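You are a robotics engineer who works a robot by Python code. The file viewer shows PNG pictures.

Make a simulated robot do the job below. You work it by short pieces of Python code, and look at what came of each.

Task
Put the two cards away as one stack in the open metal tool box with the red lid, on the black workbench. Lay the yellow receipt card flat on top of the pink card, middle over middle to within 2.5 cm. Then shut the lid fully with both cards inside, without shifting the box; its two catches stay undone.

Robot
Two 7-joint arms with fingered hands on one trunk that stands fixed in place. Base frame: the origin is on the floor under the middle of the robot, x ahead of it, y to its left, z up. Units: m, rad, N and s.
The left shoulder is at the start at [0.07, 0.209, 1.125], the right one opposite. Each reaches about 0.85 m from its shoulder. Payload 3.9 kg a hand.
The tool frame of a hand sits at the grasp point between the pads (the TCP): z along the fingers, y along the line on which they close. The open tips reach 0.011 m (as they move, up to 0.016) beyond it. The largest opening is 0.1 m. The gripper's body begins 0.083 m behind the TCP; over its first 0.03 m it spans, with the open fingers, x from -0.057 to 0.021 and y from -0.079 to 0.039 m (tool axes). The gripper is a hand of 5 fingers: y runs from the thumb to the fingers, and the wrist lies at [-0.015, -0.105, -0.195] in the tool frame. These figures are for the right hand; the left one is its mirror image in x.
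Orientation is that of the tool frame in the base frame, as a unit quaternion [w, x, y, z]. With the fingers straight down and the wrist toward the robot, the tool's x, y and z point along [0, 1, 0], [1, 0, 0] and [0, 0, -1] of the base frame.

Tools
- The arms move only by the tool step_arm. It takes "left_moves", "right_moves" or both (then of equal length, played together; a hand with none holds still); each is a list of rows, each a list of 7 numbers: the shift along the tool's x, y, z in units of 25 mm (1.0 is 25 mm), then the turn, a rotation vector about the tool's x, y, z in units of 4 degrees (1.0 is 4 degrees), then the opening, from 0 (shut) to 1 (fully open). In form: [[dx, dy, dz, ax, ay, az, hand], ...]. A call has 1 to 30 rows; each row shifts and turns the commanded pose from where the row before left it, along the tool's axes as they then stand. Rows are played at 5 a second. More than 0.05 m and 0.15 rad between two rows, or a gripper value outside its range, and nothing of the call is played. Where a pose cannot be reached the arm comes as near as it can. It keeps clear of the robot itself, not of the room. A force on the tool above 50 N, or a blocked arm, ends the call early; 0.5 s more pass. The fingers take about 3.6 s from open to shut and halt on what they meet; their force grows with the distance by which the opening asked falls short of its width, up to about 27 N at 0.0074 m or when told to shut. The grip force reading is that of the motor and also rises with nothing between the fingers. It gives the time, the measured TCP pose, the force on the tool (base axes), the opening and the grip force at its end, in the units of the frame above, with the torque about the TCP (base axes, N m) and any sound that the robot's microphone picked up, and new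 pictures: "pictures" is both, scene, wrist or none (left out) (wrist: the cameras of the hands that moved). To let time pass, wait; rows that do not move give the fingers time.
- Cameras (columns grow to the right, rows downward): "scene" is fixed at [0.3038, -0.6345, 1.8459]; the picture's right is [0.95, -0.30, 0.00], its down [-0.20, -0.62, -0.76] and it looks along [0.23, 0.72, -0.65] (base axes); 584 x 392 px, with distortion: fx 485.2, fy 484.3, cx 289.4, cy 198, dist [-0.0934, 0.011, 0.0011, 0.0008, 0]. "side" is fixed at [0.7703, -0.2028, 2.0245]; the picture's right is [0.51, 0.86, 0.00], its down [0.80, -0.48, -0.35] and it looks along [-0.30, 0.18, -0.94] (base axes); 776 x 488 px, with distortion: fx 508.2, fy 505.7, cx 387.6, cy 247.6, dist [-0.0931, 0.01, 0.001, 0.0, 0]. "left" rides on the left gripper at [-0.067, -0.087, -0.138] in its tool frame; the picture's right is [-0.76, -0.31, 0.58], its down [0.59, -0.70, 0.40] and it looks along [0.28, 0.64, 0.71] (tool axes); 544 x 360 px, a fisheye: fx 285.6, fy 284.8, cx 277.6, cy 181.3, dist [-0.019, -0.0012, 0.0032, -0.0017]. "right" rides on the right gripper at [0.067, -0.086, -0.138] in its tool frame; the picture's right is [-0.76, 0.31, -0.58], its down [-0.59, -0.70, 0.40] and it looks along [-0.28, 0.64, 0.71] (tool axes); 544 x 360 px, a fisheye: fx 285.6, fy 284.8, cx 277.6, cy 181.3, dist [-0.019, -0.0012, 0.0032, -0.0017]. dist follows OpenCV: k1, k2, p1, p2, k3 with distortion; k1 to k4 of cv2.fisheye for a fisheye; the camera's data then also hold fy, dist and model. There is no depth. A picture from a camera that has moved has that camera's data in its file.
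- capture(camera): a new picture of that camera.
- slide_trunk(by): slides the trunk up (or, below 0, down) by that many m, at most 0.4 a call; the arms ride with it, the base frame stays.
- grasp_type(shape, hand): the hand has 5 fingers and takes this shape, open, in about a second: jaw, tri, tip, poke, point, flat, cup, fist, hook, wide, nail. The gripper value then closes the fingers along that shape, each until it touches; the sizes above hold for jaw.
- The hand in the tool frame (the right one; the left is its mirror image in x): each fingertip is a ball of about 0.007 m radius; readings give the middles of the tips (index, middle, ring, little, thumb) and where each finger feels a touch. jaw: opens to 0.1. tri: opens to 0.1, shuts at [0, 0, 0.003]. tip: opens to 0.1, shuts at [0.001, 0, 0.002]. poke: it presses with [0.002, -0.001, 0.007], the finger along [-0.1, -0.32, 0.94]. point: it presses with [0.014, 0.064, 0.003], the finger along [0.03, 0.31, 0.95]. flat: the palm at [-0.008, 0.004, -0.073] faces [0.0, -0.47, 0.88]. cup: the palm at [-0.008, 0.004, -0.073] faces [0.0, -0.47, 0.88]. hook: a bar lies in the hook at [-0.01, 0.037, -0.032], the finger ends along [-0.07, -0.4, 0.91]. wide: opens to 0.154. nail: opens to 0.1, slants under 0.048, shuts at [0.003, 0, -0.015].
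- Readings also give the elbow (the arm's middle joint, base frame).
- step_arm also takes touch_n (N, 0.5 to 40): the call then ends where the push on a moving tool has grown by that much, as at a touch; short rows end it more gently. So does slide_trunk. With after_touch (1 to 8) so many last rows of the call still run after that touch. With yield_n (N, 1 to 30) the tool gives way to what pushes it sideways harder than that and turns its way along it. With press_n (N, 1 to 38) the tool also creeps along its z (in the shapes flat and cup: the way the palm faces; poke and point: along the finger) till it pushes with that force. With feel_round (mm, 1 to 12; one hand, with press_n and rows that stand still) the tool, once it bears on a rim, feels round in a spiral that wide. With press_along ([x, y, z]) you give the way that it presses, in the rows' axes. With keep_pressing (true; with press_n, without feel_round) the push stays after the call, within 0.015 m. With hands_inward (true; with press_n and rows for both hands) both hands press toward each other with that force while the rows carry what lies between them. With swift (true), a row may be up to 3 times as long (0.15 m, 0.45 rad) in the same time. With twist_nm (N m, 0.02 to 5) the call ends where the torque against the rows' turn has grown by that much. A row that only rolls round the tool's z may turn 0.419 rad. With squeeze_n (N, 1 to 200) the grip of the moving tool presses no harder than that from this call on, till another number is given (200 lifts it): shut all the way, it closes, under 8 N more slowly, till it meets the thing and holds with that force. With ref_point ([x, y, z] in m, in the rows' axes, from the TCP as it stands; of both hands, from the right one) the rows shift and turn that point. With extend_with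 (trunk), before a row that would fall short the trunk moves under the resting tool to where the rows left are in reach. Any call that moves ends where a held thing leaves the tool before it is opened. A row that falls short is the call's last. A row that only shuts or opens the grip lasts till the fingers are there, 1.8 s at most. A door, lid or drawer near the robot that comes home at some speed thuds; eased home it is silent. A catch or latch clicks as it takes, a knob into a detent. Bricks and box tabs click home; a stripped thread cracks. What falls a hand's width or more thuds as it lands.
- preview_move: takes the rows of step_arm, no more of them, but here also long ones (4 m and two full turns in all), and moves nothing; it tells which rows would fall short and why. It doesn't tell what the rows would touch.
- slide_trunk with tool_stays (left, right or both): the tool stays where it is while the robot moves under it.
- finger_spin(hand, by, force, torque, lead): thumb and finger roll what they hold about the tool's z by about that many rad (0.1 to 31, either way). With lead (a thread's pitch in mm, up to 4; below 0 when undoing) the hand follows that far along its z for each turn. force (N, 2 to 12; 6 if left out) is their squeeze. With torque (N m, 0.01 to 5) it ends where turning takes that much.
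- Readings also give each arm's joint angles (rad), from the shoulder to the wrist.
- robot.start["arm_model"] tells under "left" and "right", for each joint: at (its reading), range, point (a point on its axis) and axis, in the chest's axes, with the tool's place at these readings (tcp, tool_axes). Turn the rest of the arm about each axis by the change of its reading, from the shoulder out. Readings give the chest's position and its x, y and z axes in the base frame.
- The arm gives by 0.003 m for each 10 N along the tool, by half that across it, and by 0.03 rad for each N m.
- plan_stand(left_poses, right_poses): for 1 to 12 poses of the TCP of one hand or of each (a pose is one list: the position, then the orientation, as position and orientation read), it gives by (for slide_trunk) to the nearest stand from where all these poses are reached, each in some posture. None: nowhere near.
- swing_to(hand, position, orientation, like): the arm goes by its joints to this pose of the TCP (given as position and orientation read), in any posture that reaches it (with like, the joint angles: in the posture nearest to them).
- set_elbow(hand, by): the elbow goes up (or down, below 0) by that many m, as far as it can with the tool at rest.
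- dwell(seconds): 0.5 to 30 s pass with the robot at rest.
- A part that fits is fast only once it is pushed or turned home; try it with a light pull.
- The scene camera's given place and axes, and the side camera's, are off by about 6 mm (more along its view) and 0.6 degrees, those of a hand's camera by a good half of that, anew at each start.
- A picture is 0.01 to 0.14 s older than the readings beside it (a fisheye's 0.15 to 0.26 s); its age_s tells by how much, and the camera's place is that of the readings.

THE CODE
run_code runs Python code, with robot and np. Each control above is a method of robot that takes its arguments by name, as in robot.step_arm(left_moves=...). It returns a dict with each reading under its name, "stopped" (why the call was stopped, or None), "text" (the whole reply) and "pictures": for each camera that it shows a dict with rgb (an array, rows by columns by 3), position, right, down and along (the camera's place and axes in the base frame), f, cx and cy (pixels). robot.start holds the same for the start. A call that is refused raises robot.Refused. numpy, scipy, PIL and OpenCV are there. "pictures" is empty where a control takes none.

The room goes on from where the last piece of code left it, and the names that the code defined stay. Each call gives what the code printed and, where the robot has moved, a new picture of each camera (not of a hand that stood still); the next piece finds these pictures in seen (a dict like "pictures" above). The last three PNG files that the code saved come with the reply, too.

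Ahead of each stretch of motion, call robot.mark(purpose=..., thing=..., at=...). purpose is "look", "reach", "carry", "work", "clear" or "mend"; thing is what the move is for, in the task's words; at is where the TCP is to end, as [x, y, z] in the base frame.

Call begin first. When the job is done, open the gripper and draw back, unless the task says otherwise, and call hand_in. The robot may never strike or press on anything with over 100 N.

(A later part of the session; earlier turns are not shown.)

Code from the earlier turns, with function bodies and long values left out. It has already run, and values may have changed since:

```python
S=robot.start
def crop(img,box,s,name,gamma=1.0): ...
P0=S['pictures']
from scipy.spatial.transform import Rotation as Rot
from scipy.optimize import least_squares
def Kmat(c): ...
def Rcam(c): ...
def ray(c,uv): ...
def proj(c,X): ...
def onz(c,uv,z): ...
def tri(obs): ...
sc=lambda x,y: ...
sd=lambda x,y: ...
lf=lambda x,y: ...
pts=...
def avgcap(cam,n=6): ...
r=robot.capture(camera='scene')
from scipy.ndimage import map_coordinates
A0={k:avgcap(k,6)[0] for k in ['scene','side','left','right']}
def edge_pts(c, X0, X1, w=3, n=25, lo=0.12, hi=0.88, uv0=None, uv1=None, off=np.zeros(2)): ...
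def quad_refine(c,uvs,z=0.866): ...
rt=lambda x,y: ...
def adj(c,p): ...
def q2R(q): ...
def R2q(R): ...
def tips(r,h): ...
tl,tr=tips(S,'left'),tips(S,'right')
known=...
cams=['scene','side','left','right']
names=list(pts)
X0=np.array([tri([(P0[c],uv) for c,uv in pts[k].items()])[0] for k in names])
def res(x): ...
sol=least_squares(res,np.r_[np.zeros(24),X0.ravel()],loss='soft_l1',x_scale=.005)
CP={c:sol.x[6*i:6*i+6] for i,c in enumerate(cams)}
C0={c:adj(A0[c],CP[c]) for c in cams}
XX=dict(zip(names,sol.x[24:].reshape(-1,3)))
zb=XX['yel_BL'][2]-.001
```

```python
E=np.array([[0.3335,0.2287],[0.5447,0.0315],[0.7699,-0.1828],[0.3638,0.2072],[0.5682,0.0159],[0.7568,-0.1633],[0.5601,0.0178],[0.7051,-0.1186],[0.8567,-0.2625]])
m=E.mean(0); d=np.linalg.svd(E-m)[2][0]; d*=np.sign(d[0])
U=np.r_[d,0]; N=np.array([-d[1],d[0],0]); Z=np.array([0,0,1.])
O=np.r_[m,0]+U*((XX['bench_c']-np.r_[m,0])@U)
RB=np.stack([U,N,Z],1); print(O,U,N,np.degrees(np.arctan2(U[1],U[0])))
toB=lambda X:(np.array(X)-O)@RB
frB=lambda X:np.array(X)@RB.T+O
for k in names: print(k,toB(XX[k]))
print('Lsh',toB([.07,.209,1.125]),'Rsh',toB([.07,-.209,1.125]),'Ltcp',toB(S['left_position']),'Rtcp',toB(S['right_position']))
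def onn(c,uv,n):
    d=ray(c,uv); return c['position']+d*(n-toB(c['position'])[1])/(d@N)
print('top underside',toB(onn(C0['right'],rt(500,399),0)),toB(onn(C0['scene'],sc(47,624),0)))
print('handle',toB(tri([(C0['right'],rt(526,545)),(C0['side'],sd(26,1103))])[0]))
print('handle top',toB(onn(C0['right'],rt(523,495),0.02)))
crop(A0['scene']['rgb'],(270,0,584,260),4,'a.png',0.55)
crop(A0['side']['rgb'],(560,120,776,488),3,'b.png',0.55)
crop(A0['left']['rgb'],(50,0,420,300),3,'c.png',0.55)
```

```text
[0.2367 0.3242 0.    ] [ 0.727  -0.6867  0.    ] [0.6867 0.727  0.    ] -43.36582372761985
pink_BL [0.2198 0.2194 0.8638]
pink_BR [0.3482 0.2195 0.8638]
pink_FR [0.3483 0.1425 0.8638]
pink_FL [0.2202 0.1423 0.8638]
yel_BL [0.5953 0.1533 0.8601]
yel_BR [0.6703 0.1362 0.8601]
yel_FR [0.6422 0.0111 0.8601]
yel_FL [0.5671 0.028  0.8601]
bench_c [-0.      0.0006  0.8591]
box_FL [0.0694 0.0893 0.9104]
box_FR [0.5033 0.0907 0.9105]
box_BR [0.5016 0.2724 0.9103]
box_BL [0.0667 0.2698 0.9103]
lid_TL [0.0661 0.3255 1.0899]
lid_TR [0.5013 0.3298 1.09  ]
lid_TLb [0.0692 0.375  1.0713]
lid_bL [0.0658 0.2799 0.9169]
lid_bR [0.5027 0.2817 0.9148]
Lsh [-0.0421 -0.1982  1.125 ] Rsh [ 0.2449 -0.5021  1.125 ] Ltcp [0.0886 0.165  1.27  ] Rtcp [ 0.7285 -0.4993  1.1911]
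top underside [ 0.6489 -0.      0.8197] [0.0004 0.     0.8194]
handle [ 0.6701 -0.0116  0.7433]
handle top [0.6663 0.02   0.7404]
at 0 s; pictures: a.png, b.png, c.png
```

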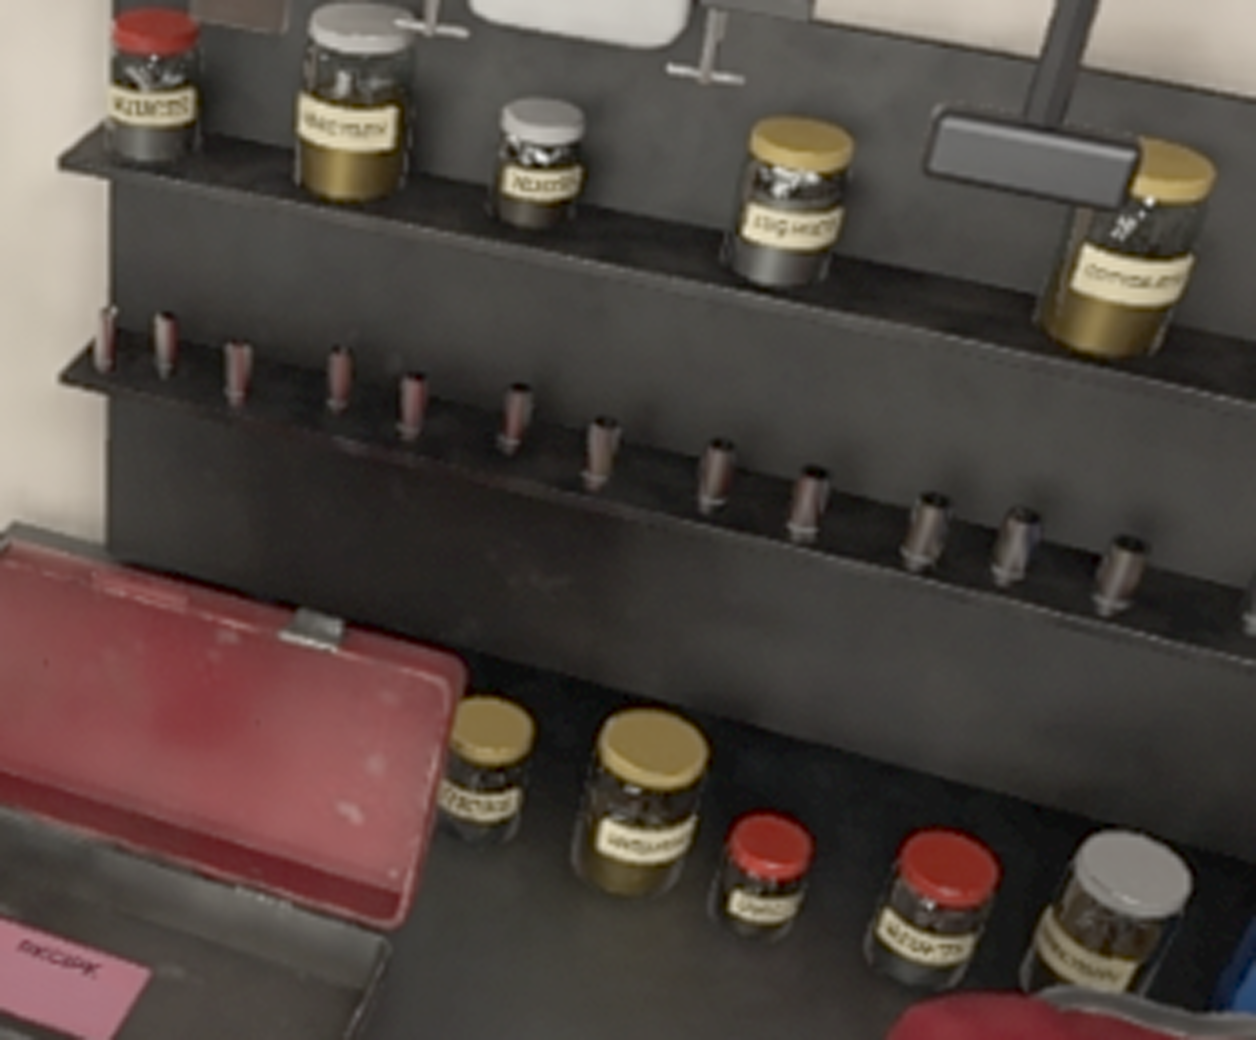

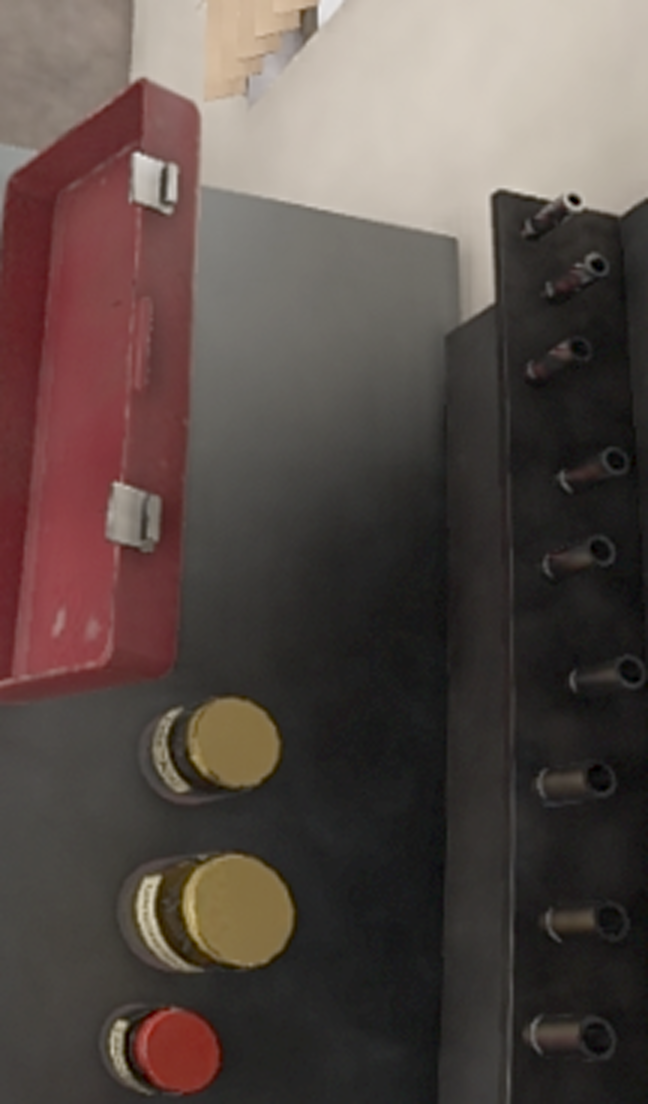

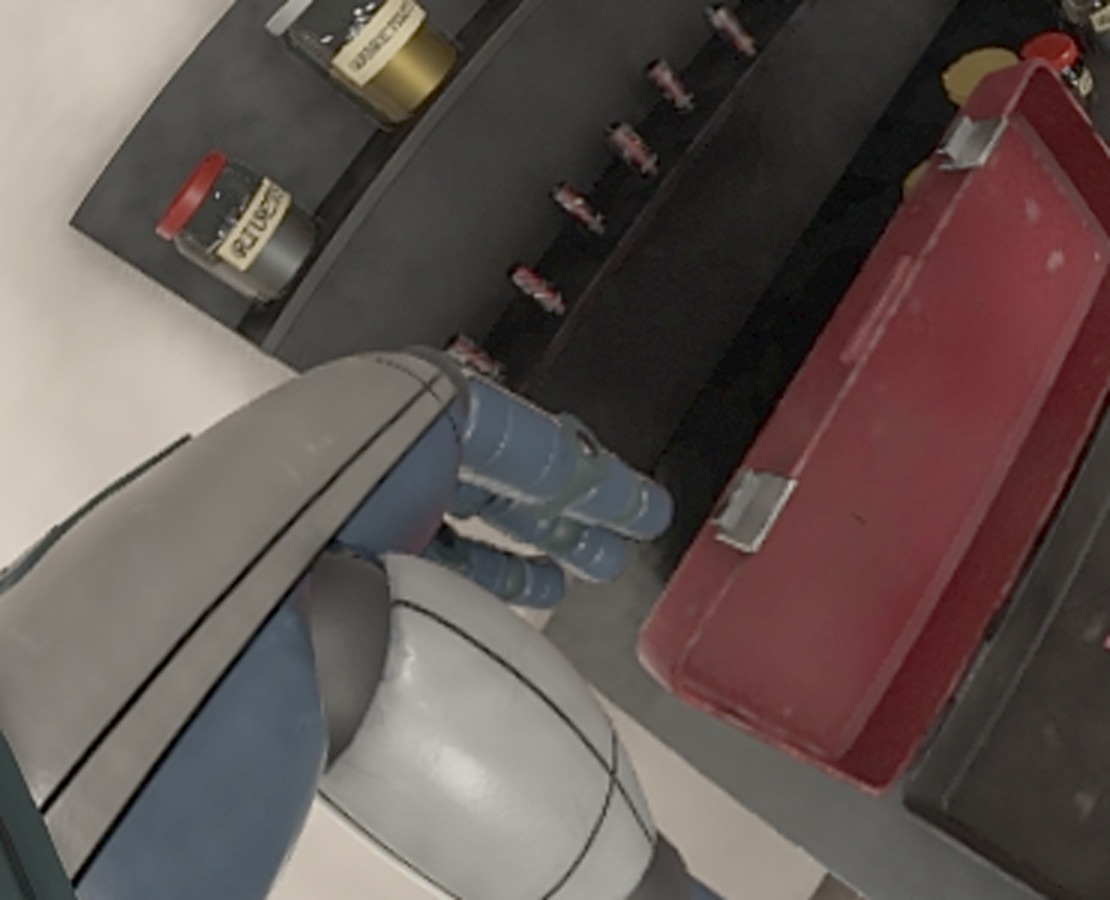

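```python
AM=S['arm_model']
def fk(h,q,cz=1.1246):
    m=AM[h]; R=np.eye(3); t=np.zeros(3); P=[];A=[]
    for i in range(7):
        a=np.array(m['axis'][i]);a=a/np.linalg.norm(a); p=np.array(m['point'][i])
        P.append(R@p+t); A.append(R@a)
        Ri=Rot.from_rotvec(a*(q[i]-m['at'][i])).as_matrix()
        t=R@(p-Ri@p)+t; R=R@Ri
    c=np.array([0,0,cz])
    T=np.array(m['tool_axes']).T; u_,_,v_=np.linalg.svd(T)
    return R@np.array(m['tcp'])+t+c, R@(u_@v_), np.array(P)+c, np.array(A)
def ik(h,p,R,q0,cz=1.1246,it=60,mg=0.03):
    rg=np.array(AM[h]['range']); q=np.array(q0,float)
    for _ in range(it):
        x,Rx,P,A=fk(h,q,cz)
        e=np.r_[p-x,.25*Rot.from_matrix(R@Rx.T).as_rotvec()]
        if np.linalg.norm(e)<1e-4: break
        J=np.r_[np.cross(A,x-P).T,.25*A.T]; free=np.ones(7,bool)
        for k in range(3):
            Jf=J*free; dq=Jf.T@np.linalg.solve(Jf@Jf.T+2e-4*np.eye(6),e)
            bad=((q<=rg[:,0]+mg+1e-9)&(dq<0))|((q>=rg[:,1]-mg-1e-9)&(dq>0))
            if not (bad&free).any(): break
            free&=~bad
        dq*=min(1,.3/(np.abs(dq).max()+1e-12)); q=np.clip(q+dq,rg[:,0]+mg,rg[:,1]-mg)
    return q,np.linalg.norm(e)
def ori(psi,th,roll=0):
    psi,th=np.radians([psi,th]); f=U*np.cos(psi)+N*np.sin(psi)
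    z=f*np.cos(th)-Z*np.sin(th); y=f*np.sin(th)+Z*np.cos(th)
    return Rot.from_rotvec(f*np.radians(roll)).as_matrix()@np.stack([np.cross(y,z),y,z],1)
def pose(p,R): return [float(v) for v in list(p)+R2q(R)]
qL=np.array(S['left_joint angles']); qR=np.array(S['right_joint angles'])
print(fk('left',qL)[0],S['left_position'])
for psi in [45,55,65,77]:
    for th,pB in [(45,(0.59,0.02,0.825)),(15,(0.60,-0.015,0.86))]:
        r=robot.plan_stand(left_poses=[pose(frB(pB),ori(psi,th))])
        print(psi,th,{k:v for k,v in r.items() if k not in('pictures','stopped')})
        for cz in [1.125,1.05,0.98]:
            q,e=ik('left',frB(pB),ori(psi,th),[1,0,0.5,0.8,0,1,2],cz); print('   ',cz,np.round(q,2),round(e,4),toB(fk('left',q,cz)[2][3]))
```

```text
[0.414  0.383  1.2697] [0.4144, 0.3833, 1.27]
45 45 {'text': 'by: -0.1', 'by': -0.1}
    1.125 [ 1.81 -0.37  0.38  1.31  0.17  1.34 -0.88] 0.0001 [ 0.2285 -0.1005  1.1598]
    1.05 [ 2.06 -0.37  0.43  1.47  0.3   1.26 -0.86] 0.0001 [ 0.216  -0.1131  1.1507]
    0.98 [ 2.28 -0.36  0.46  1.56  0.44  1.15 -0.86] 0.0001 [ 0.1952 -0.1307  1.1321]
45 15 {'text': 'by: -0.2', 'by': -0.2}
    1.125 [ 1.45 -0.35  0.47  1.02 -0.6   2.01 -1.25] 0.0 [ 0.2247 -0.1015  1.0661]
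    1.05 [ 1.72 -0.33  0.53  1.28 -0.51  2.04 -1.28] 0.0 [ 0.227  -0.0917  1.0657]
    0.98 [ 1.96 -0.32  0.57  1.44 -0.36  1.98 -1.25] 0.0 [ 0.218  -0.0982  1.0597]
55 45 {'text': 'by: -0.2', 'by': -0.2}
    1.125 [ 1.72 -0.37  0.48  1.17  0.25  1.49 -1.1 ] 0.0 [ 0.231  -0.102   1.1371]
    1.05 [ 1.98 -0.37  0.51  1.35  0.4   1.43 -1.09] 0.0 [ 0.2224 -0.1113  1.1305]
    0.98 [ 2.2  -0.37  0.54  1.45  0.56  1.33 -1.1 ] 0.0 [ 0.2048 -0.1274  1.1142]
55 15 {'text': 'by: -0.3', 'by': -0.3}
    1.125 [ 1.29 -0.35  0.69  0.82 -0.75  2.06 -1.5 ] 0.0 [ 0.2176 -0.1123  1.0293]
    1.05 [ 1.62 -0.35  0.64  1.13 -0.54  2.15 -1.52] 0.0 [ 0.2301 -0.0994  1.0382]
    0.98 [ 1.85 -0.33  0.68  1.3  -0.41  2.13 -1.52] 0.0 [ 0.2247 -0.0977  1.0319]
65 45 {'text': 'by: -0.4', 'by': -0.4}
    1.125 [ 1.58 -0.37  0.62  0.98  0.2   1.67 -1.34] 0.0 [ 0.2317 -0.1058  1.1021]
    1.05 [ 1.85 -0.37  0.62  1.18  0.38  1.64 -1.33] 0.0 [ 0.229  -0.1084  1.0996]
    0.98 [ 2.08 -0.37  0.63  1.28  0.56  1.57 -1.34] 0.0 [ 0.2162 -0.1209  1.0863]
65 15 {'text': 'by: -0.3', 'by': -0.3}
    1.125 [ 0.89 -0.37  1.57  0.5  -1.59  1.88 -1.71] 0.0023 [ 0.194  -0.1574  0.962 ]
    1.05 [ 1.42 -0.35  0.85  0.9  -0.79  2.24 -1.81] 0.0 [ 0.2273 -0.1087  0.9917]
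    0.98 [ 1.7  -0.34  0.81  1.1  -0.58  2.28 -1.81] 0.0 [ 0.2308 -0.1015  0.9929]
77 45 {'text': 'by: None', 'by': None}
    1.125 [ 1.17 -0.37  1.3   0.57 -0.57  1.88 -1.79] 0.0001 [ 0.2184 -0.133   1.0159]
    1.05 [ 1.6  -0.37  0.86  0.87  0.09  1.94 -1.68] 0.0 [ 0.2339 -0.1104  1.0393]
    0.98 [ 1.85 -0.37  0.81  1.    0.32  1.91 -1.68] 0.0001 [ 0.2299 -0.113   1.0326]
77 15 {'text': 'by: -0.3', 'by': -0.3}
    1.125 [ 0.91 -0.37  1.57  0.55 -1.58  2.05 -1.91] 0.032 [ 0.1967 -0.1549  0.9665]
    1.05 [ 1.03 -0.37  1.57  0.64 -1.56  2.14 -2.08] 0.0117 [ 0.2099 -0.1424  0.9181]
    0.98 [ 1.31 -0.37  1.3   0.75 -1.22  2.32 -2.21] 0.0001 [ 0.2283 -0.1237  0.9068]
at 0 s; pictures: scene, side
```

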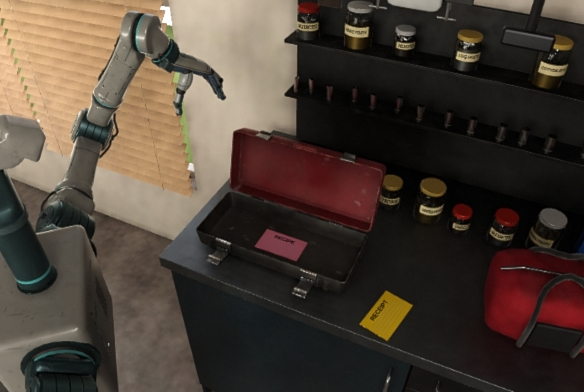

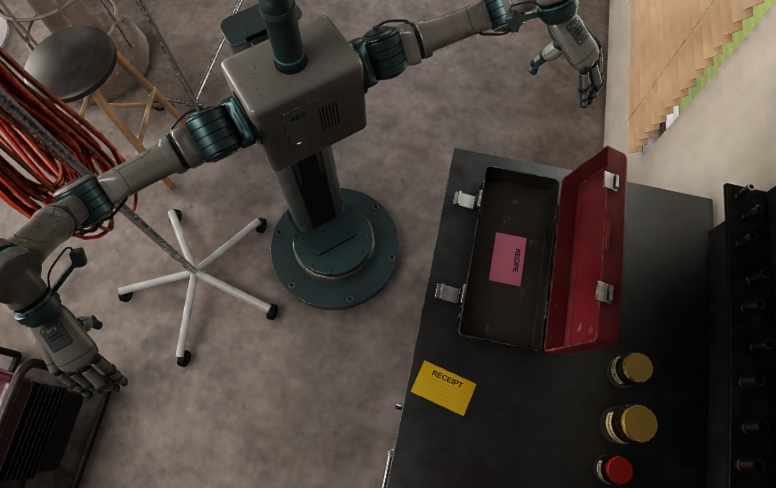

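```python
from scipy.spatial.transform import Slerp
def rows_from(p0,R0,path):
    rows=[];p,R=np.array(p0,float),R0
    for (p1,R1,g) in path:
        d=R.T@(p1-p)/.025; a=np.degrees(Rot.from_matrix(R.T@R1).as_rotvec())/4
        rows.append([float(v) for v in list(d)+list(a)+[g]]); p,R=p1,R1
    return rows
pL,RL=np.array(S['left_position']),q2R(S['left_orientation'])
pR,RR=np.array(S['right_position']),q2R(S['right_orientation'])
print('L yaw in B',np.degrees(np.arctan2(RL[:,1]@N,RL[:,1]@U)),'R yaw',np.degrees(np.arctan2(RR[:,1]@N,RR[:,1]@U)))
for psi in [45,55,65]:
    path=[(frB((0.35,0.05,1.1)),ori(psi,75),1),(frB((0.59,0.02,0.90)),ori(psi,60),1),(frB((0.59,0.025,0.838)),ori(psi,60),1),(frB((0.53,-0.035,0.838)),ori(psi,60),1),(frB((0.54,-0.02,0.86)),ori(psi,15),0)]
    r=robot.preview_move(left_moves=rows_from(pL,RL,path)); print('L',psi,r['text'])
print(r.keys())
for psi2 in [90,110,135]:
    path=[(frB((0.6,-0.1,1.0)),ori(60,70),1),(frB((0.59,0.025,0.838)),ori(70,55),1),(frB((0.58,-0.035,0.838)),ori(70,55),1),(frB((0.57,-0.02,0.86)),ori(45,15),0),(frB((0.5,0.02,1.0)),ori(70,40),0),(frB((0.33,0.18,1.0)),ori(psi2,65),0),(frB((0.33,0.19,0.92)),ori(psi2,65),0)]
    r=robot.preview_move(right_moves=rows_from(pR,RR,path)); print('R',psi2,r['text'])
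```

```text
L yaw in B 61.91749981547685 R yaw 43.36582372761985
L 45 left hand would fall short: row 1, 2, 3, 4, 5 (row 1: joint 3, 7 at its end (1 is at the shoulder); short by 0.142 m and 0.175 rad; another posture of the arm reaches the last pose; with extend_with the robot looks for a place from which the rows are in reach)
left fingertips at the last pose, as now bent (base frame): [[0.631, -0.066, 0.913], [0.635, -0.049, 0.914], [0.631, -0.032, 0.916], [0.609, -0.018, 0.917], [0.605, -0.061, 0.803]]
L 55 left hand would fall short: row 2, 3, 4, 5 (row 2: joint 3, 7 at its end (1 is at the shoulder); short by 0.18 m and 0.14 rad; another posture of the arm reaches the last pose; with extend_with the robot looks for a place from which the rows are in reach)
left fingertips at the last pose, as now bent (base frame): [[0.632, -0.064, 0.913], [0.633, -0.046, 0.914], [0.626, -0.03, 0.916], [0.602, -0.02, 0.917], [0.605, -0.063, 0.803]]
L 65 left hand would fall short: row 1, 2, 3, 4, 5 (row 1: joint 6, 7 at its end (1 is at the shoulder); short by 0.084 m and 0.07 rad; another posture of the arm reaches the last pose; with extend_with the robot looks for a place from which the rows are in reach)
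left fingertips at the last pose, as now bent (base frame): [[0.632, -0.061, 0.913], [0.63, -0.043, 0.914], [0.62, -0.029, 0.916], [0.595, -0.023, 0.917], [0.606, -0.065, 0.803]]
dict_keys(['stopped', 'text', 'left hand would fall short', 'left fingertips at the last pose, as now bent (base frame)', 'pictures'])
R 90 right hand would fall short: row 1, 2, 3, 4, 5, 6, 7 (row 1: joint 1, 7 at its end (1 is at the shoulder); short by 0.242 m and 0.244 rad; another posture of the arm reaches the last pose; with extend_with the robot looks for a place from which the rows are in reach)
right fingertips at the last pose, as now bent (base frame): [[0.636, 0.278, 0.944], [0.651, 0.268, 0.941], [0.662, 0.256, 0.945], [0.665, 0.236, 0.962], [0.571, 0.2, 0.894]]
R 110 right hand would fall short: row 1, 2, 3, 4, 5, 6, 7 (row 1: joint 1, 7 at its end (1 is at the shoulder); short by 0.242 m and 0.244 rad; another posture of the arm reaches the last pose; with extend_with the robot looks for a place from which the rows are in reach)
right fingertips at the last pose, as now bent (base frame): [[0.621, 0.285, 0.944], [0.638, 0.282, 0.941], [0.653, 0.273, 0.945], [0.662, 0.256, 0.962], [0.586, 0.19, 0.894]]
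R 135 right hand would fall short: row 1, 2, 3, 4, 5, 6, 7 (row 1: joint 1, 7 at its end (1 is at the shoulder); short by 0.242 m and 0.244 rad; another posture of the arm reaches the last pose; with extend_with the robot looks for a place from which the rows are in reach)
right fingertips at the last pose, as now bent (base frame): [[0.599, 0.287, 0.944], [0.616, 0.291, 0.941], [0.633, 0.29, 0.945], [0.648, 0.278, 0.962], [0.608, 0.186, 0.894]]
at 0 s; pictures: scene, side
```

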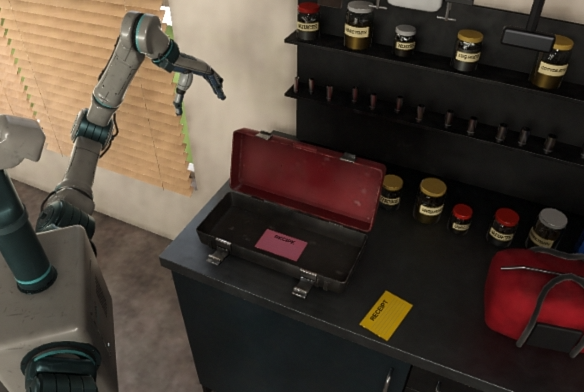

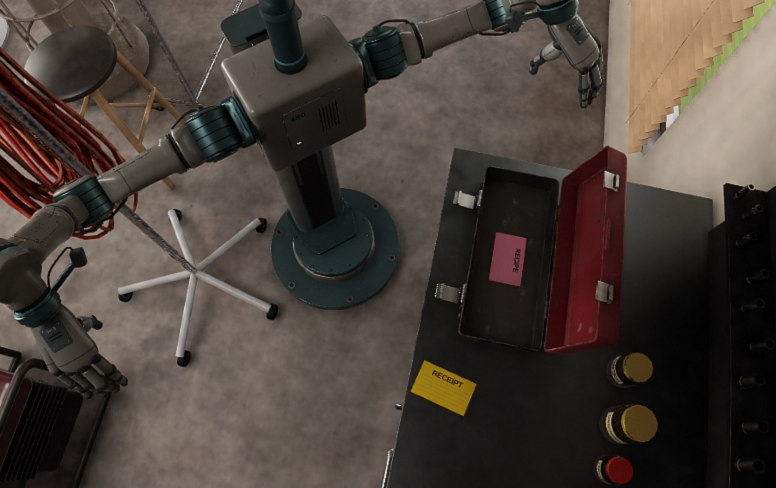

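```python
def rotm(a,t):
    K=np.array([[0,-a[2],a[1]],[a[2],0,-a[0]],[-a[1],a[0],0]]); return np.eye(3)+np.sin(t)*K+(1-np.cos(t))*K@K
def sp1(a,p,q):
    p=p-a*(a@p);q=q-a*(a@q); return np.arctan2(a@np.cross(p,q),p@q)
def sp2(a1,a2,p,q):
    # rot(a1,t1) rot(a2,t2) p = q
    c=a1@a2; al=(c*(a2@p)-a1@q)/(c*c-1); be=(c*(a1@q)-a2@p)/(c*c-1); x=np.cross(a1,a2)
    g2=(p@p-al*al-be*be-2*al*be*c)/(x@x)
    if g2<0: return []
    return [(sp1(a1,z,q),sp1(a2,p,z)) for z in [al*a1+be*a2+s*np.sqrt(g2)*x for s in(1,-1)]]
def dec3(a1,a2,a3,R):
    out=[]
    for t1,t2 in sp2(a1,a2,a3,R@a3):
        M=(rotm(a1,t1)@rotm(a2,t2)).T@R; out.append((t1,t2,sp1(a3,a2,M@a2)))
    return out
wrap=lambda x:(x+np.pi)%(2*np.pi)-np.pi
GE={h:(np.array([np.array(a)/np.linalg.norm(a) for a in AM[h]['axis']]),np.array(AM[h]['point']),np.array(AM[h]['at']),np.array(AM[h]['range']),fk(h,AM[h]['at'],0)[1]) for h in AM}
def frame(w,e):
    a=w/np.linalg.norm(w); b=e-a*(a@e); b/=np.linalg.norm(b); return np.stack([a,b,np.cross(a,b)],1)
def aik(h,p,R,sw,cz=1.1246):
    # sw: 0 elbow down, +90 elbow outward
    A,P,at,rg,T0=GE[h]; Rt=R@T0.T
    w=p-[0,0,cz]+Rt@(P[5]-np.array(AM[h]['tcp']))-P[1]; D=np.linalg.norm(w)
    a=A[3];u=P[5]-P[3];v=P[1]-P[3]; up=u-a*(a@u);vp=v-a*(a@v); d2=D*D-(a@(u-v))**2
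    cs=(up@up+vp@vp-d2)/(2*np.linalg.norm(up)*np.linalg.norm(vp))
    if abs(cs)>1: return []
    out=[]
    for s in(1,-1):
        q4=wrap(at[3]+sp1(a,u,v)+s*np.arccos(cs))
        if not 0.3<q4<rg[3,1]: continue
        R4=rotm(a,q4-at[3]); w0=P[3]+R4@u-P[1]
        F=frame(w,-Z); sg=1 if h=='left' else -1
        e=F[:,1]*np.cos(np.radians(sw))+sg*F[:,2]*np.sin(np.radians(sw))
        Rs=frame(w,e)@frame(w0,P[3]-P[1]).T
        for t in dec3(A[0],A[1],A[2],Rs):
            qs=wrap(at[:3]+t)
            if ((qs<rg[:3,0])|(qs>rg[:3,1])).any(): continue
            for t2 in dec3(A[4],A[5],A[6],(Rs@R4).T@Rt):
                qw=wrap(at[4:]+t2); q=np.r_[qs,q4,qw]
                if ((q<rg[:,0])|(q>rg[:,1])).any(): continue
                out.append(q)
    return out
def marg(h,q): rg=GE[h][3]; return np.minimum(q-rg[:,0],rg[:,1]-q).min()
def show(h,nm,pB,R,cz,sws=range(-30,181,30)):
    print(nm,h,cz)
    for sw in sws:
        for q in aik(h,frB(pB),R,sw,cz): print('   sw',sw,np.round(q,2),'m %.2f'%marg(h,q),'elb',np.round(toB(fk(h,q,cz)[2][3]),2))
show('left','start',toB(pL),RL,1.1246)
for cz in [0.925]:
    show('left','drag',(0.59,0.025,0.838),ori(55,60),cz,range(0,181,20))
    show('left','pinch',(0.54,-0.02,0.86),ori(65,15),cz,range(0,181,20))
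    show('left','place',(0.27,0.18,0.945),ori(0,58),cz)
    show('left','lid open',(0.2,0.35,1.07),ori(90,90),cz)
    show('left','lid shut',(0.28,0.1,0.94),ori(90,10),cz)
```

```text
start left 1.1246
   sw 60 [ 2.32  1.32  1.81  1.76 -0.53 -2.67  1.78] m 0.20 elb [-0.18  0.05  1.2 ]
   sw 60 [2.32 1.32 1.81 1.76 0.37 2.67 2.68] m 0.20 elb [-0.18  0.05  1.2 ]
   sw 60 [-0.82  1.82 -1.33  1.76 -0.53 -2.67  1.78] m 0.20 elb [-0.18  0.05  1.2 ]
   sw 60 [-0.82  1.82 -1.33  1.76  0.37  2.67  2.68] m 0.20 elb [-0.18  0.05  1.2 ]
drag left 0.925
   sw 20 [ 0.9  -0.24  2.51  1.4  -1.04  1.75 -2.9 ] m 0.06 elb [ 0.18 -0.1   0.77]
   sw 40 [ 1.06 -0.07  2.28  1.4  -2.79 -1.85  1.56] m 0.07 elb [ 0.18 -0.05  0.8 ]
   sw 40 [ 1.06 -0.07  2.28  1.4  -0.83  1.85 -2.75] m 0.25 elb [ 0.18 -0.05  0.8 ]
   sw 60 [ 1.26  0.07  2.03  1.4  -2.51 -1.88  1.78] m 0.36 elb [ 0.17 -0.01  0.85]
   sw 60 [ 1.26  0.07  2.03  1.4  -0.56  1.88 -2.56] m 0.44 elb [ 0.17 -0.01  0.85]
   sw 80 [ 1.49  0.14  1.75  1.4  -2.26 -1.83  1.96] m 0.54 elb [0.16 0.01 0.91]
   sw 80 [ 1.49  0.14  1.75  1.4  -0.27  1.83 -2.33] m 0.54 elb [0.16 0.01 0.91]
   sw 100 [ 1.73  0.15  1.46  1.4  -2.05 -1.71  2.09] m 0.55 elb [0.16 0.01 0.97]
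   sw 100 [ 1.73  0.15  1.46  1.4   0.05  1.71 -2.09] m 0.55 elb [0.16 0.01 0.97]
   sw 120 [ 1.97  0.09  1.18  1.4  -1.87 -1.54  2.19] m 0.49 elb [ 0.16 -0.01  1.03]
   sw 120 [ 1.97  0.09  1.18  1.4   0.37  1.54 -1.86] m 0.49 elb [ 0.16 -0.01  1.03]
   sw 140 [ 2.17 -0.03  0.92  1.4  -1.72 -1.33  2.24] m 0.37 elb [ 0.16 -0.05  1.07]
   sw 140 [ 2.17 -0.03  0.92  1.4   0.68  1.33 -1.65] m 0.37 elb [ 0.16 -0.05  1.07]
   sw 160 [ 2.35 -0.2   0.68  1.4  -1.56 -1.09  2.26] m 0.20 elb [ 0.17 -0.11  1.1 ]
   sw 160 [ 2.35 -0.2   0.68  1.4   0.99  1.09 -1.48] m 0.20 elb [ 0.17 -0.11  1.1 ]
pinch left 0.925
   sw 0 [ 0.37 -0.34  2.43  1.54  1.71 -1.23  1.58] m 0.06 elb [ 0.12 -0.2   0.69]
   sw 0 [ 0.37 -0.34  2.43  1.54 -2.11  1.23 -2.24] m 0.06 elb [ 0.12 -0.2   0.69]
   sw 20 [ 0.56 -0.16  2.24  1.54  2.09 -1.51  1.67] m 0.24 elb [ 0.12 -0.14  0.7 ]
   sw 20 [ 0.56 -0.16  2.24  1.54 -1.93  1.51 -2.35] m 0.24 elb [ 0.12 -0.14  0.7 ]
   sw 40 [ 0.78 -0.02  2.02  1.54  2.47 -1.8   1.84] m 0.38 elb [ 0.13 -0.08  0.73]
   sw 40 [ 0.78 -0.02  2.02  1.54 -1.8   1.8  -2.43] m 0.38 elb [ 0.13 -0.08  0.73]
   sw 60 [ 1.02  0.06  1.78  1.54 -1.67  2.09 -2.47] m 0.47 elb [ 0.15 -0.03  0.78]
   sw 80 [ 1.28  0.09  1.53  1.54 -1.54  2.35 -2.49] m 0.49 elb [ 0.16 -0.01  0.84]
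   sw 100 [ 1.54  0.04  1.28  1.54 -2.43 -2.57  2.78] m 0.22 elb [ 0.18 -0.01  0.91]
   sw 100 [ 1.54  0.04  1.28  1.54 -1.37  2.57 -2.44] m 0.29 elb [ 0.18 -0.01  0.91]
   sw 120 [ 1.78 -0.06  1.05  1.54 -1.07  2.65 -2.26] m 0.21 elb [ 0.19 -0.04  0.97]
   sw 140 [ 1.99 -0.21  0.84  1.54 -0.62  2.54 -1.93] m 0.19 elb [ 0.2  -0.08  1.02]
place left 0.925
   sw 180 [ 2.91  0.13 -0.5   1.82  1.76 -1.35 -1.61] m 0.06 elb [-0.01 -0.1   1.2 ]
   sw 180 [ 2.91  0.13 -0.5   1.82 -2.15  1.35  0.77] m 0.06 elb [-0.01 -0.1   1.2 ]
lid open left 0.925
   sw 30 [ 1.84  0.53  2.56  0.76 -1.91 -2.48  1.44] m 0.00 elb [0.04 0.06 1.02]
   sw 30 [ 1.84  0.53  2.56  0.76 -0.7   2.48  2.65] m 0.00 elb [0.04 0.06 1.02]
   sw 60 [ 2.04  0.66  1.97  0.76 -1.49 -2.31  1.48] m 0.56 elb [0.01 0.06 1.04]
   sw 60 [ 2.04  0.66  1.97  0.76 -0.04  2.31  2.93] m 0.07 elb [0.01 0.06 1.04]
   sw 60 [-1.11  2.48 -1.17  0.76 -1.49 -2.31  1.48] m 0.05 elb [0.01 0.06 1.04]
   sw 60 [-1.11  2.48 -1.17  0.76 -0.04  2.31  2.93] m 0.05 elb [0.01 0.06 1.04]
   sw 90 [ 2.3   0.68  1.33  0.76 -1.14 -2.06  1.42] m 0.67 elb [-0.02  0.04  1.08]
   sw 90 [-0.84  2.46 -1.82  0.76 -1.14 -2.06  1.42] m 0.10 elb [-0.02  0.04  1.08]
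   sw 120 [ 2.52  0.57  0.72  0.76 -0.77 -1.81  1.29] m 0.45 elb [-0.02  0.02  1.12]
   sw 120 [ 2.52  0.57  0.72  0.76  1.24  1.81 -2.98] m 0.02 elb [-0.02  0.02  1.12]
   sw 150 [ 2.62  0.39  0.19  0.76 -0.36 -1.6   1.12] m 0.35 elb [ 0.   -0.01  1.14]
   sw 150 [ 2.62  0.39  0.19  0.76  1.84  1.6  -2.97] m 0.03 elb [ 0.   -0.01  1.14]
   sw 180 [ 2.61  0.18 -0.29  0.76  0.13 -1.47  0.91] m 0.36 elb [ 0.04 -0.04  1.15]
lid shut left 0.925
   sw 30 [ 0.39  0.36  2.47  2.26  2.27 -1.79  1.41] m 0.10 elb [-0.01 -0.05  0.68]
   sw 30 [ 0.39  0.36  2.47  2.26 -1.99  1.79 -2.85] m 0.10 elb [-0.01 -0.05  0.68]
   sw 180 [ 2.71 -0.21  0.43  2.26 -1.08 -2.43 -2.62] m 0.19 elb [ 0.11 -0.15  1.17]
   sw 180 [ 2.71 -0.21  0.43  2.26  0.19  2.43 -1.35] m 0.19 elb [ 0.11 -0.15  1.17]
at 0 s; pictures: none, as the robot has not moved
```

```python
for cz in [1.1246]:
    show('left','drag',(0.59,0.025,0.838),ori(55,60),cz,range(20,161,20))
    show('left','pinch',(0.54,-0.02,0.86),ori(65,15),cz,range(20,161,20))
    show('left','place',(0.27,0.18,0.945),ori(0,58),cz,range(20,181,20))
    show('left','place10',(0.27,0.18,0.945),ori(10,58),cz,range(20,181,20))
    show('left','lid open',(0.2,0.35,1.07),ori(90,90),cz)
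    show('left','lid shut',(0.28,0.1,0.94),ori(90,20),cz)
print(ori(0,58),np.linalg.det(ori(0,58)))
q=aik('left',frB((0.54,-0.02,0.86)),ori(65,15),80,1.1246)[0]; print(toB(fk('left',q)[0]),toB(fk('left',q)[2]))
```

```text
drag left 1.1246
   sw 20 [ 0.63 -0.15  2.37  1.24  2.86 -1.37  1.5 ] m 0.00 elb [ 0.13 -0.12  0.91]
   sw 20 [ 0.63 -0.15  2.37  1.24 -1.05  1.37 -2.41] m 0.19 elb [ 0.13 -0.12  0.91]
   sw 40 [ 0.8  -0.01  2.11  1.24 -0.87  1.49 -2.29] m 0.39 elb [ 0.14 -0.07  0.93]
   sw 60 [ 1.    0.07  1.83  1.24 -0.65  1.56 -2.13] m 0.47 elb [ 0.14 -0.03  0.97]
   sw 80 [ 1.21  0.1   1.54  1.24 -2.62 -1.58  2.13] m 0.24 elb [ 0.16 -0.01  1.02]
   sw 80 [ 1.21  0.1   1.54  1.24 -0.41  1.58 -1.95] m 0.50 elb [ 0.16 -0.01  1.02]
   sw 100 [ 1.43  0.06  1.25  1.24 -2.39 -1.54  2.3 ] m 0.46 elb [ 0.17 -0.01  1.07]
   sw 100 [ 1.43  0.06  1.25  1.24 -0.15  1.54 -1.74] m 0.46 elb [ 0.17 -0.01  1.07]
   sw 120 [ 1.62 -0.04  0.97  1.24 -2.19 -1.44  2.44] m 0.36 elb [ 0.19 -0.03  1.12]
   sw 120 [ 1.62 -0.04  0.97  1.24  0.13  1.44 -1.52] m 0.36 elb [ 0.19 -0.03  1.12]
   sw 140 [ 1.78 -0.18  0.71  1.24 -2.01 -1.3   2.55] m 0.22 elb [ 0.21 -0.06  1.16]
   sw 140 [ 1.78 -0.18  0.71  1.24  0.41  1.3  -1.31] m 0.22 elb [ 0.21 -0.06  1.16]
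   sw 160 [ 1.91 -0.36  0.47  1.24 -1.84 -1.12  2.63] m 0.04 elb [ 0.22 -0.1   1.19]
   sw 160 [ 1.91 -0.36  0.47  1.24  0.69  1.12 -1.12] m 0.04 elb [ 0.22 -0.1   1.19]
pinch left 1.1246
   sw 20 [ 0.46 -0.17  2.15  1.04  1.94 -1.66  2.29] m 0.23 elb [ 0.11 -0.16  0.88]
   sw 20 [ 0.46 -0.17  2.15  1.04 -2.2   1.66 -1.85] m 0.23 elb [ 0.11 -0.16  0.88]
   sw 40 [ 0.62 -0.09  1.87  1.04  2.35 -1.88  2.39] m 0.31 elb [ 0.12 -0.12  0.9 ]
   sw 40 [ 0.62 -0.09  1.87  1.04 -1.99  1.88 -1.95] m 0.31 elb [ 0.12 -0.12  0.9 ]
   sw 60 [ 0.81 -0.06  1.59  1.04  2.78 -2.1   2.56] m 0.08 elb [ 0.14 -0.09  0.93]
   sw 60 [ 0.81 -0.06  1.59  1.04 -1.79  2.1  -2.01] m 0.34 elb [ 0.14 -0.09  0.93]
   sw 80 [ 0.99 -0.09  1.31  1.04 -1.59  2.3  -2.04] m 0.32 elb [ 0.16 -0.08  0.96]
   sw 100 [ 1.17 -0.16  1.03  1.04 -1.35  2.46 -2.01] m 0.24 elb [ 0.19 -0.08  1.  ]
   sw 120 [ 1.31 -0.27  0.77  1.04 -1.04  2.53 -1.9 ] m 0.13 elb [ 0.21 -0.09  1.04]
place left 1.1246
   sw 100 [ 2.61  1.5   0.3   1.89 -0.26 -0.48 -1.21] m 0.36 elb [-0.21  0.04  1.14]
   sw 100 [2.61 1.5  0.3  1.89 2.64 0.48 1.69] m 0.22 elb [-0.21  0.04  1.14]
   sw 120 [ 2.78  1.2  -0.05  1.89  0.58 -0.49 -1.86] m 0.19 elb [-0.18  0.04  1.21]
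   sw 120 [ 2.78  1.2  -0.05  1.89 -2.81  0.49  1.03] m 0.05 elb [-0.18  0.04  1.21]
   sw 140 [ 2.71  0.9  -0.17  1.89  1.21 -0.7  -2.2 ] m 0.25 elb [-0.13  0.04  1.27]
   sw 140 [ 2.71  0.9  -0.17  1.89 -2.29  0.7   0.58] m 0.25 elb [-0.13  0.04  1.27]
   sw 160 [ 2.62  0.61 -0.28  1.89  1.64 -0.99 -2.26] m 0.34 elb [-0.06  0.02  1.31]
   sw 160 [ 2.62  0.61 -0.28  1.89 -2.03  0.99  0.36] m 0.34 elb [-0.06  0.02  1.31]
   sw 180 [ 2.51  0.33 -0.41  1.89  1.98 -1.3  -2.18] m 0.46 elb [0.02 0.   1.33]
   sw 180 [ 2.51  0.33 -0.41  1.89 -1.89  1.3   0.23] m 0.46 elb [0.02 0.   1.33]
place10 left 1.1246
   sw 80 [ 2.88  1.81  0.18  2.02 -1.25 -0.5  -0.35] m 0.09 elb [-0.23  0.01  1.05]
   sw 80 [2.88 1.81 0.18 2.02 1.63 0.5  2.54] m 0.09 elb [-0.23  0.01  1.05]
   sw 120 [ 2.91  1.19 -0.17  2.02  0.99 -0.26 -2.32] m 0.06 elb [-0.19  0.03  1.22]
   sw 120 [ 2.91  1.19 -0.17  2.02 -2.28  0.26  0.69] m 0.06 elb [-0.19  0.03  1.22]
   sw 140 [ 2.79  0.88 -0.22  2.02  1.57 -0.55 -2.55] m 0.18 elb [-0.13  0.03  1.28]
   sw 140 [ 2.79  0.88 -0.22  2.02 -1.85  0.55  0.31] m 0.18 elb [-0.13  0.03  1.28]
   sw 160 [ 2.68  0.58 -0.3   2.02  1.89 -0.87 -2.47] m 0.28 elb [-0.06  0.01  1.32]
   sw 160 [ 2.68  0.58 -0.3   2.02 -1.71  0.87  0.21] m 0.28 elb [-0.06  0.01  1.32]
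   sw 180 [ 2.56  0.29 -0.41  2.02  2.17 -1.2  -2.31] m 0.40 elb [ 0.02 -0.01  1.34]
   sw 180 [ 2.56  0.29 -0.41  2.02 -1.63  1.2   0.18] m 0.40 elb [ 0.02 -0.01  1.34]
lid open left 1.1246
   sw 60 [ 1.33  0.97  2.34  1.4  -1.65 -2.17  1.67] m 0.22 elb [-0.07  0.09  1.1 ]
   sw 60 [ 1.33  0.97  2.34  1.4  -0.03  2.17 -3.  ] m 0.01 elb [-0.07  0.09  1.1 ]
   sw 90 [ 2.    1.08  1.38  1.4  -1.42 -1.8   1.65] m 0.96 elb [-0.1   0.08  1.19]
   sw 90 [ 2.    1.08  1.38  1.4   0.6   1.8  -2.62] m 0.38 elb [-0.1   0.08  1.19]
   sw 90 [-1.14  2.06 -1.76  1.4  -1.42 -1.8   1.65] m 0.01 elb [-0.1   0.08  1.19]
   sw 90 [-1.14  2.06 -1.76  1.4   0.6   1.8  -2.62] m 0.01 elb [-0.1   0.08  1.19]
   sw 120 [ 2.53  0.87  0.55  1.4  -1.17 -1.41  1.55] m 0.44 elb [-0.09  0.05  1.27]
   sw 120 [ 2.53  0.87  0.55  1.4   1.17  1.41 -2.39] m 0.44 elb [-0.09  0.05  1.27]
   sw 150 [ 2.67  0.53  0.07  1.4  -0.83 -1.04  1.35] m 0.29 elb [-0.04  0.    1.33]
   sw 150 [ 2.67  0.53  0.07  1.4   1.76  1.04 -2.35] m 0.29 elb [-0.04  0.    1.33]
   sw 180 [ 2.63  0.17 -0.3   1.4  -0.26 -0.78  0.96] m 0.34 elb [ 0.04 -0.04  1.36]
   sw 180 [ 2.63  0.17 -0.3   1.4   2.48  0.78 -2.59] m 0.34 elb [ 0.04 -0.04  1.36]
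lid shut left 1.1246
   sw 30 [ 0.16  0.45  2.33  2.02  2.36 -2.04  2.  ] m 0.23 elb [-0.07 -0.08  0.86]
   sw 30 [ 0.16  0.45  2.33  2.02 -2.14  2.04 -2.51] m 0.23 elb [-0.07 -0.08  0.86]
   sw 60 [ 0.65  0.68  1.83  2.02 -2.36  2.82 -2.96] m 0.04 elb [-0.04  0.02  0.94]
[[ 0.6867  0.6165  0.3852]
 [ 0.727  -0.5823 -0.3639]
 [-0.      0.5299 -0.848 ]] 0.9999999999999999
[ 0.5399 -0.02    0.86  ] [[ 0.0056 -0.2487  1.1246]
 [-0.0419 -0.1984  1.1246]
 [ 0.0157 -0.1542  1.0776]
 [ 0.1649 -0.0762  0.9627]
 [ 0.2579 -0.1012  0.9057]
 [ 0.4352 -0.209   0.8088]
 [ 0.4567 -0.1627  0.8294]]
at 0 s; pictures: none, as the robot has not moved
```

```python
ZB=0.8595
def seg(a,b,r0,r1,n): return [list(np.array(a)+(np.array(b)-np.array(a))*t)+[r0+(r1-r0)*t] for t in np.linspace(0,1,n)]
def hand_sph(g):
    w=.007+.05*g; H={}
    H['fingers']=sum([seg((x,w,z),(xk,.028,-.075),.007,.011,6) for x,z,xk in[(-.006,.001,-.012),(.011,.004,.008),(.027,0,.027),(.043,-.018,.046)]],[])
    H['thumb']=seg((0,-w,.003),(0,-.5*w-.03,-.025),.007,.010,4)+seg((0,-.5*w-.03,-.025),(-.005,-.035,-.09),.010,.02,5)
    H['palm']=sum([seg((x,.022,-.082),(x*.7+.005,-.06,-.135),.015,.02,6) for x in(-.006,.018,.042)],[])
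    H['wrist']=seg((.015,-.06,-.137),(.015,-.105,-.195),.04,.062,3)
    H['cam']=[[-.072,-.095,-.147,.022]]
    return {k:np.array(v) for k,v in H.items()}
def dbox(P,lo,hi):
    d=np.maximum(np.array(lo)-P,P-np.array(hi)); return np.linalg.norm(np.maximum(d,0),axis=1)+np.minimum(d.max(1),0)
HN,HZ=0.276,0.911
def obst(P,lid=106):
    a=np.radians(lid); er=np.array([0,-np.cos(a),np.sin(a)]); et=np.array([0,np.sin(a),np.cos(a)])
    Q=P-[0,HN,HZ]; L=np.c_[Q[:,0],Q@er,Q@et]
    return dict(bench=np.minimum(dbox(P,(0,0,.819),(2,.7,ZB)),dbox(P,(.02,.018,0),(2,.7,.82))),
      front=dbox(P,(.064,.087,ZB),(.506,.092,.911)),back=dbox(P,(.064,.269,ZB),(.506,.274,.911)),
      lwall=dbox(P,(.064,.087,ZB),(.069,.274,.911)),rwall=dbox(P,(.501,.087,ZB),(.506,.274,.911)),
      catch=np.minimum(dbox(P,(.13,.025,ZB),(.18,.09,.905)),dbox(P,(.385,.025,ZB),(.44,.09,.905))),
      lid=dbox(L,(.064,0,0),(.506,.19,.056)),shelf=dbox(P,(0,.52,ZB),(2,.7,1.6)))
def clear(q,g=1,cz=1.1246,lid=106,h='left',top=3,skip=()):
    x,R,P,A=fk(h,q,cz); H={k:np.c_[v[:,:3]@R.T+x,v[:,3]] for k,v in hand_sph(g).items()}
    H['fore']=np.array(seg(P[3],P[5],.055,.05,8)); H['upper']=np.array(seg(P[1],P[3],.06,.055,6))
    out=[]
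    for k,v in H.items():
        for o,d in obst(toB(v[:,:3]),lid).items():
            if (k,o) not in skip: out.append((round(float((d-v[:,3]).min()),3),k,o))
    return sorted(out)[:top]
# catches
for a,b,c in [((250,600),(258,270),(752,858)),((595,735),(185,642),(892,482)),((292,528),(360,272),(672,810))]:
    print(toB(tri([(C0['scene'],sc(*a)),(C0['side'],sd(*b)),(C0['left'],lf(*c))])[0]))
print('shelf',toB(tri([(C0['scene'],np.array([270+60/4,377/4])),(C0['side'],np.array([560+495/3,120+192/3]))])[0]))
YC=np.mean([toB(XX[k]) for k in names if k.startswith('yel')],0); PC=np.mean([toB(XX[k]) for k in names if k.startswith('pink')],0); print(YC,PC)
ft=np.array(S['left_fingertips'])
for roll in [0,4,8]:
    Rd=ori(68,62,roll); print(roll,(ft@Rd.T)[:,2])
Rd=ori(68,62,6); fm=ft[:2].mean(0)
ca=np.array([np.cos(np.radians(77.3)),np.sin(np.radians(77.3)),0])
cont=YC-0.006*ca; cont[2]=ZB+.0005+.007
pd=frB(cont)-Rd@fm; print('drag tcp',toB(pd),'tips',toB(pd+ft@Rd.T))
pre=pd+Z*0.075-N*0.01
for sw in [80,100,120]:
    for nm,p in[('pre',pre),('drag',pd)]:
        for q in aik('left',p,Rd,sw):
            if q[5]>0: print(nm,sw,np.round(q,2),clear(q))
qpre=[q for q in aik('left',pre,Rd,105) if q[5]>0][0]
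for t in np.linspace(0,1,11):
    q=qL+(qpre-qL)*t; print(round(t,1),toB(fk('left',q)[0]),clear(q,top=2))
```

```text
[0.1618 0.0253 0.8948]
[0.4083 0.025  0.8912]
[0.1608 0.0834 0.9107]
shelf [0.097  0.5953 1.0807]
[0.6187 0.0822 0.8601] [0.2841 0.1809 0.8638]
0 [ 0.026   0.0228  0.0271  0.0441 -0.0298]
4 [ 0.0255  0.0235  0.0289  0.047  -0.0297]
8 [ 0.0248  0.0241  0.0306  0.0496 -0.0295]
drag tcp [0.598  0.0298 0.8425] tips [[ 0.6248  0.0713  0.8677]
 [ 0.61    0.0814  0.8663]
 [ 0.5946  0.0866  0.8723]
 [ 0.5771  0.079   0.8909]
 [ 0.576  -0.0154  0.8129]]
pre 80 [ 1.35 -0.12  1.62  1.   -0.41  1.92 -2.25] [(0.031, 'thumb', 'bench'), (0.075, 'fingers', 'bench'), (0.084, 'fingers', 'front')]
drag 80 [ 1.25 -0.16  1.55  0.86 -0.39  1.75 -2.08] [(0.0, 'fingers', 'bench'), (0.009, 'thumb', 'bench'), (0.05, 'palm', 'bench')]
pre 100 [ 1.54 -0.14  1.34  1.   -0.06  1.85 -2.06] [(0.031, 'thumb', 'bench'), (0.075, 'fingers', 'bench'), (0.084, 'fingers', 'front')]
drag 100 [ 1.4  -0.19  1.26  0.86 -0.06  1.7  -1.93] [(0.0, 'fingers', 'bench'), (0.008, 'thumb', 'bench'), (0.05, 'palm', 'bench')]
pre 120 [ 1.71 -0.2   1.07  1.    0.3   1.71 -1.88] [(0.031, 'thumb', 'bench'), (0.075, 'fingers', 'bench'), (0.084, 'fingers', 'front')]
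drag 120 [ 1.55 -0.26  0.98  0.86  0.29  1.6  -1.77] [(0.0, 'fingers', 'bench'), (0.008, 'thumb', 'bench'), (0.05, 'palm', 'bench')]
0.0 [0.0886 0.1645 1.2697] [(0.196, 'fingers', 'lid'), (0.264, 'upper', 'bench')]
0.1 [0.1247 0.1918 1.2518] [(0.17, 'fingers', 'lid'), (0.229, 'thumb', 'lid')]
0.2 [0.1684 0.2194 1.2361] [(0.141, 'fingers', 'lid'), (0.198, 'thumb', 'lid')]
0.3 [0.2239 0.2419 1.2201] [(0.111, 'fingers', 'lid'), (0.179, 'thumb', 'lid')]
0.4 [0.2912 0.2532 1.199 ] [(0.088, 'fingers', 'lid'), (0.164, 'thumb', 'lid')]
0.5 [0.3657 0.248  1.1684] [(0.079, 'fingers', 'lid'), (0.14, 'thumb', 'lid')]
0.6 [0.4392 0.2244 1.126 ] [(0.079, 'fingers', 'lid'), (0.126, 'thumb', 'lid')]
0.7 [0.5027 0.1843 1.0736] [(0.089, 'fingers', 'lid'), (0.12, 'fingers', 'rwall')]
0.8 [0.55   0.1329 1.0165] [(0.081, 'fingers', 'rwall'), (0.102, 'fingers', 'front')]
0.9 [0.5803 0.0765 0.9621] [(0.066, 'fingers', 'rwall'), (0.072, 'fingers', 'front')]
1.0 [0.5979 0.0198 0.9175] [(0.031, 'thumb', 'bench'), (0.075, 'fingers', 'bench')]
at 0 s; pictures: none, as the robot has not moved
```

```python
Rd=ori(68,63,7); pd=frB(cont)-Rd@fm
pre=pd+Z*0.08-N*0.012
qpre=[q for q in aik('left',pre,Rd,100) if q[5]>0][0]
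def rep(r,h='left'):
    global last; last=r
    p=np.array(r[h+'_position']);R=q2R(r[h+'_orientation']); zB=R[:,2]@RB; xB=R[:,0]@RB
    print('t',r['time_s'],'stop',r['stopped'],'tcpB',toB(p),'psi %.1f th %.1f xz %.3f'%(np.degrees(np.arctan2(-xB[0],xB[1])),np.degrees(np.arctan2(-zB[2],R[2,1])),xB[2]))
    print(' F_B',np.array(r[h+'_force'])@RB,'M_B',np.array(r[h+'_moment'])@RB,'w',r[h+'_gripper_width'],'ff',r[h+'_finger_force'],'q',r[h+'_joint angles'],'elb',toB(r[h+'_elbow']),'chest',r['chest position'])
    print(' tipsB',np.round(toB(tips(r,h)),4).tolist())
    print(' other',{k:v for k,v in r.items() if k not in S})
robot.mark(purpose='reach',thing='yellow receipt card',at=[float(v) for v in pd])
r=robot.swing_to(hand='left',position=[float(v) for v in pre],orientation=[float(v) for v in R2q(Rd)],like=[float(v) for v in qpre])
rep(r); cmd=(pre,Rd)
```

```text
t 5.4 stop None tcpB [0.5985 0.0173 0.9235] psi 68.2 th 63.2 xz 0.121
 F_B [-0.3716 -0.6261  0.4   ] M_B [-0.0218 -0.0206 -0.02  ] w 0.0996 ff 0.0 q [1.539, -0.147, 1.37, 0.99, -0.058, 1.868, -2.114] elb [ 0.2107 -0.0552  1.1075] chest [0.0008, 0.0001, 1.1231]
 tipsB [[0.6256, 0.0592, 0.9475], [0.6108, 0.0692, 0.9464], [0.5955, 0.0745, 0.9527], [0.5784, 0.067, 0.9717], [0.5761, -0.0284, 0.895]]
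 other {}
at 5 s; pictures: scene, left, side
```

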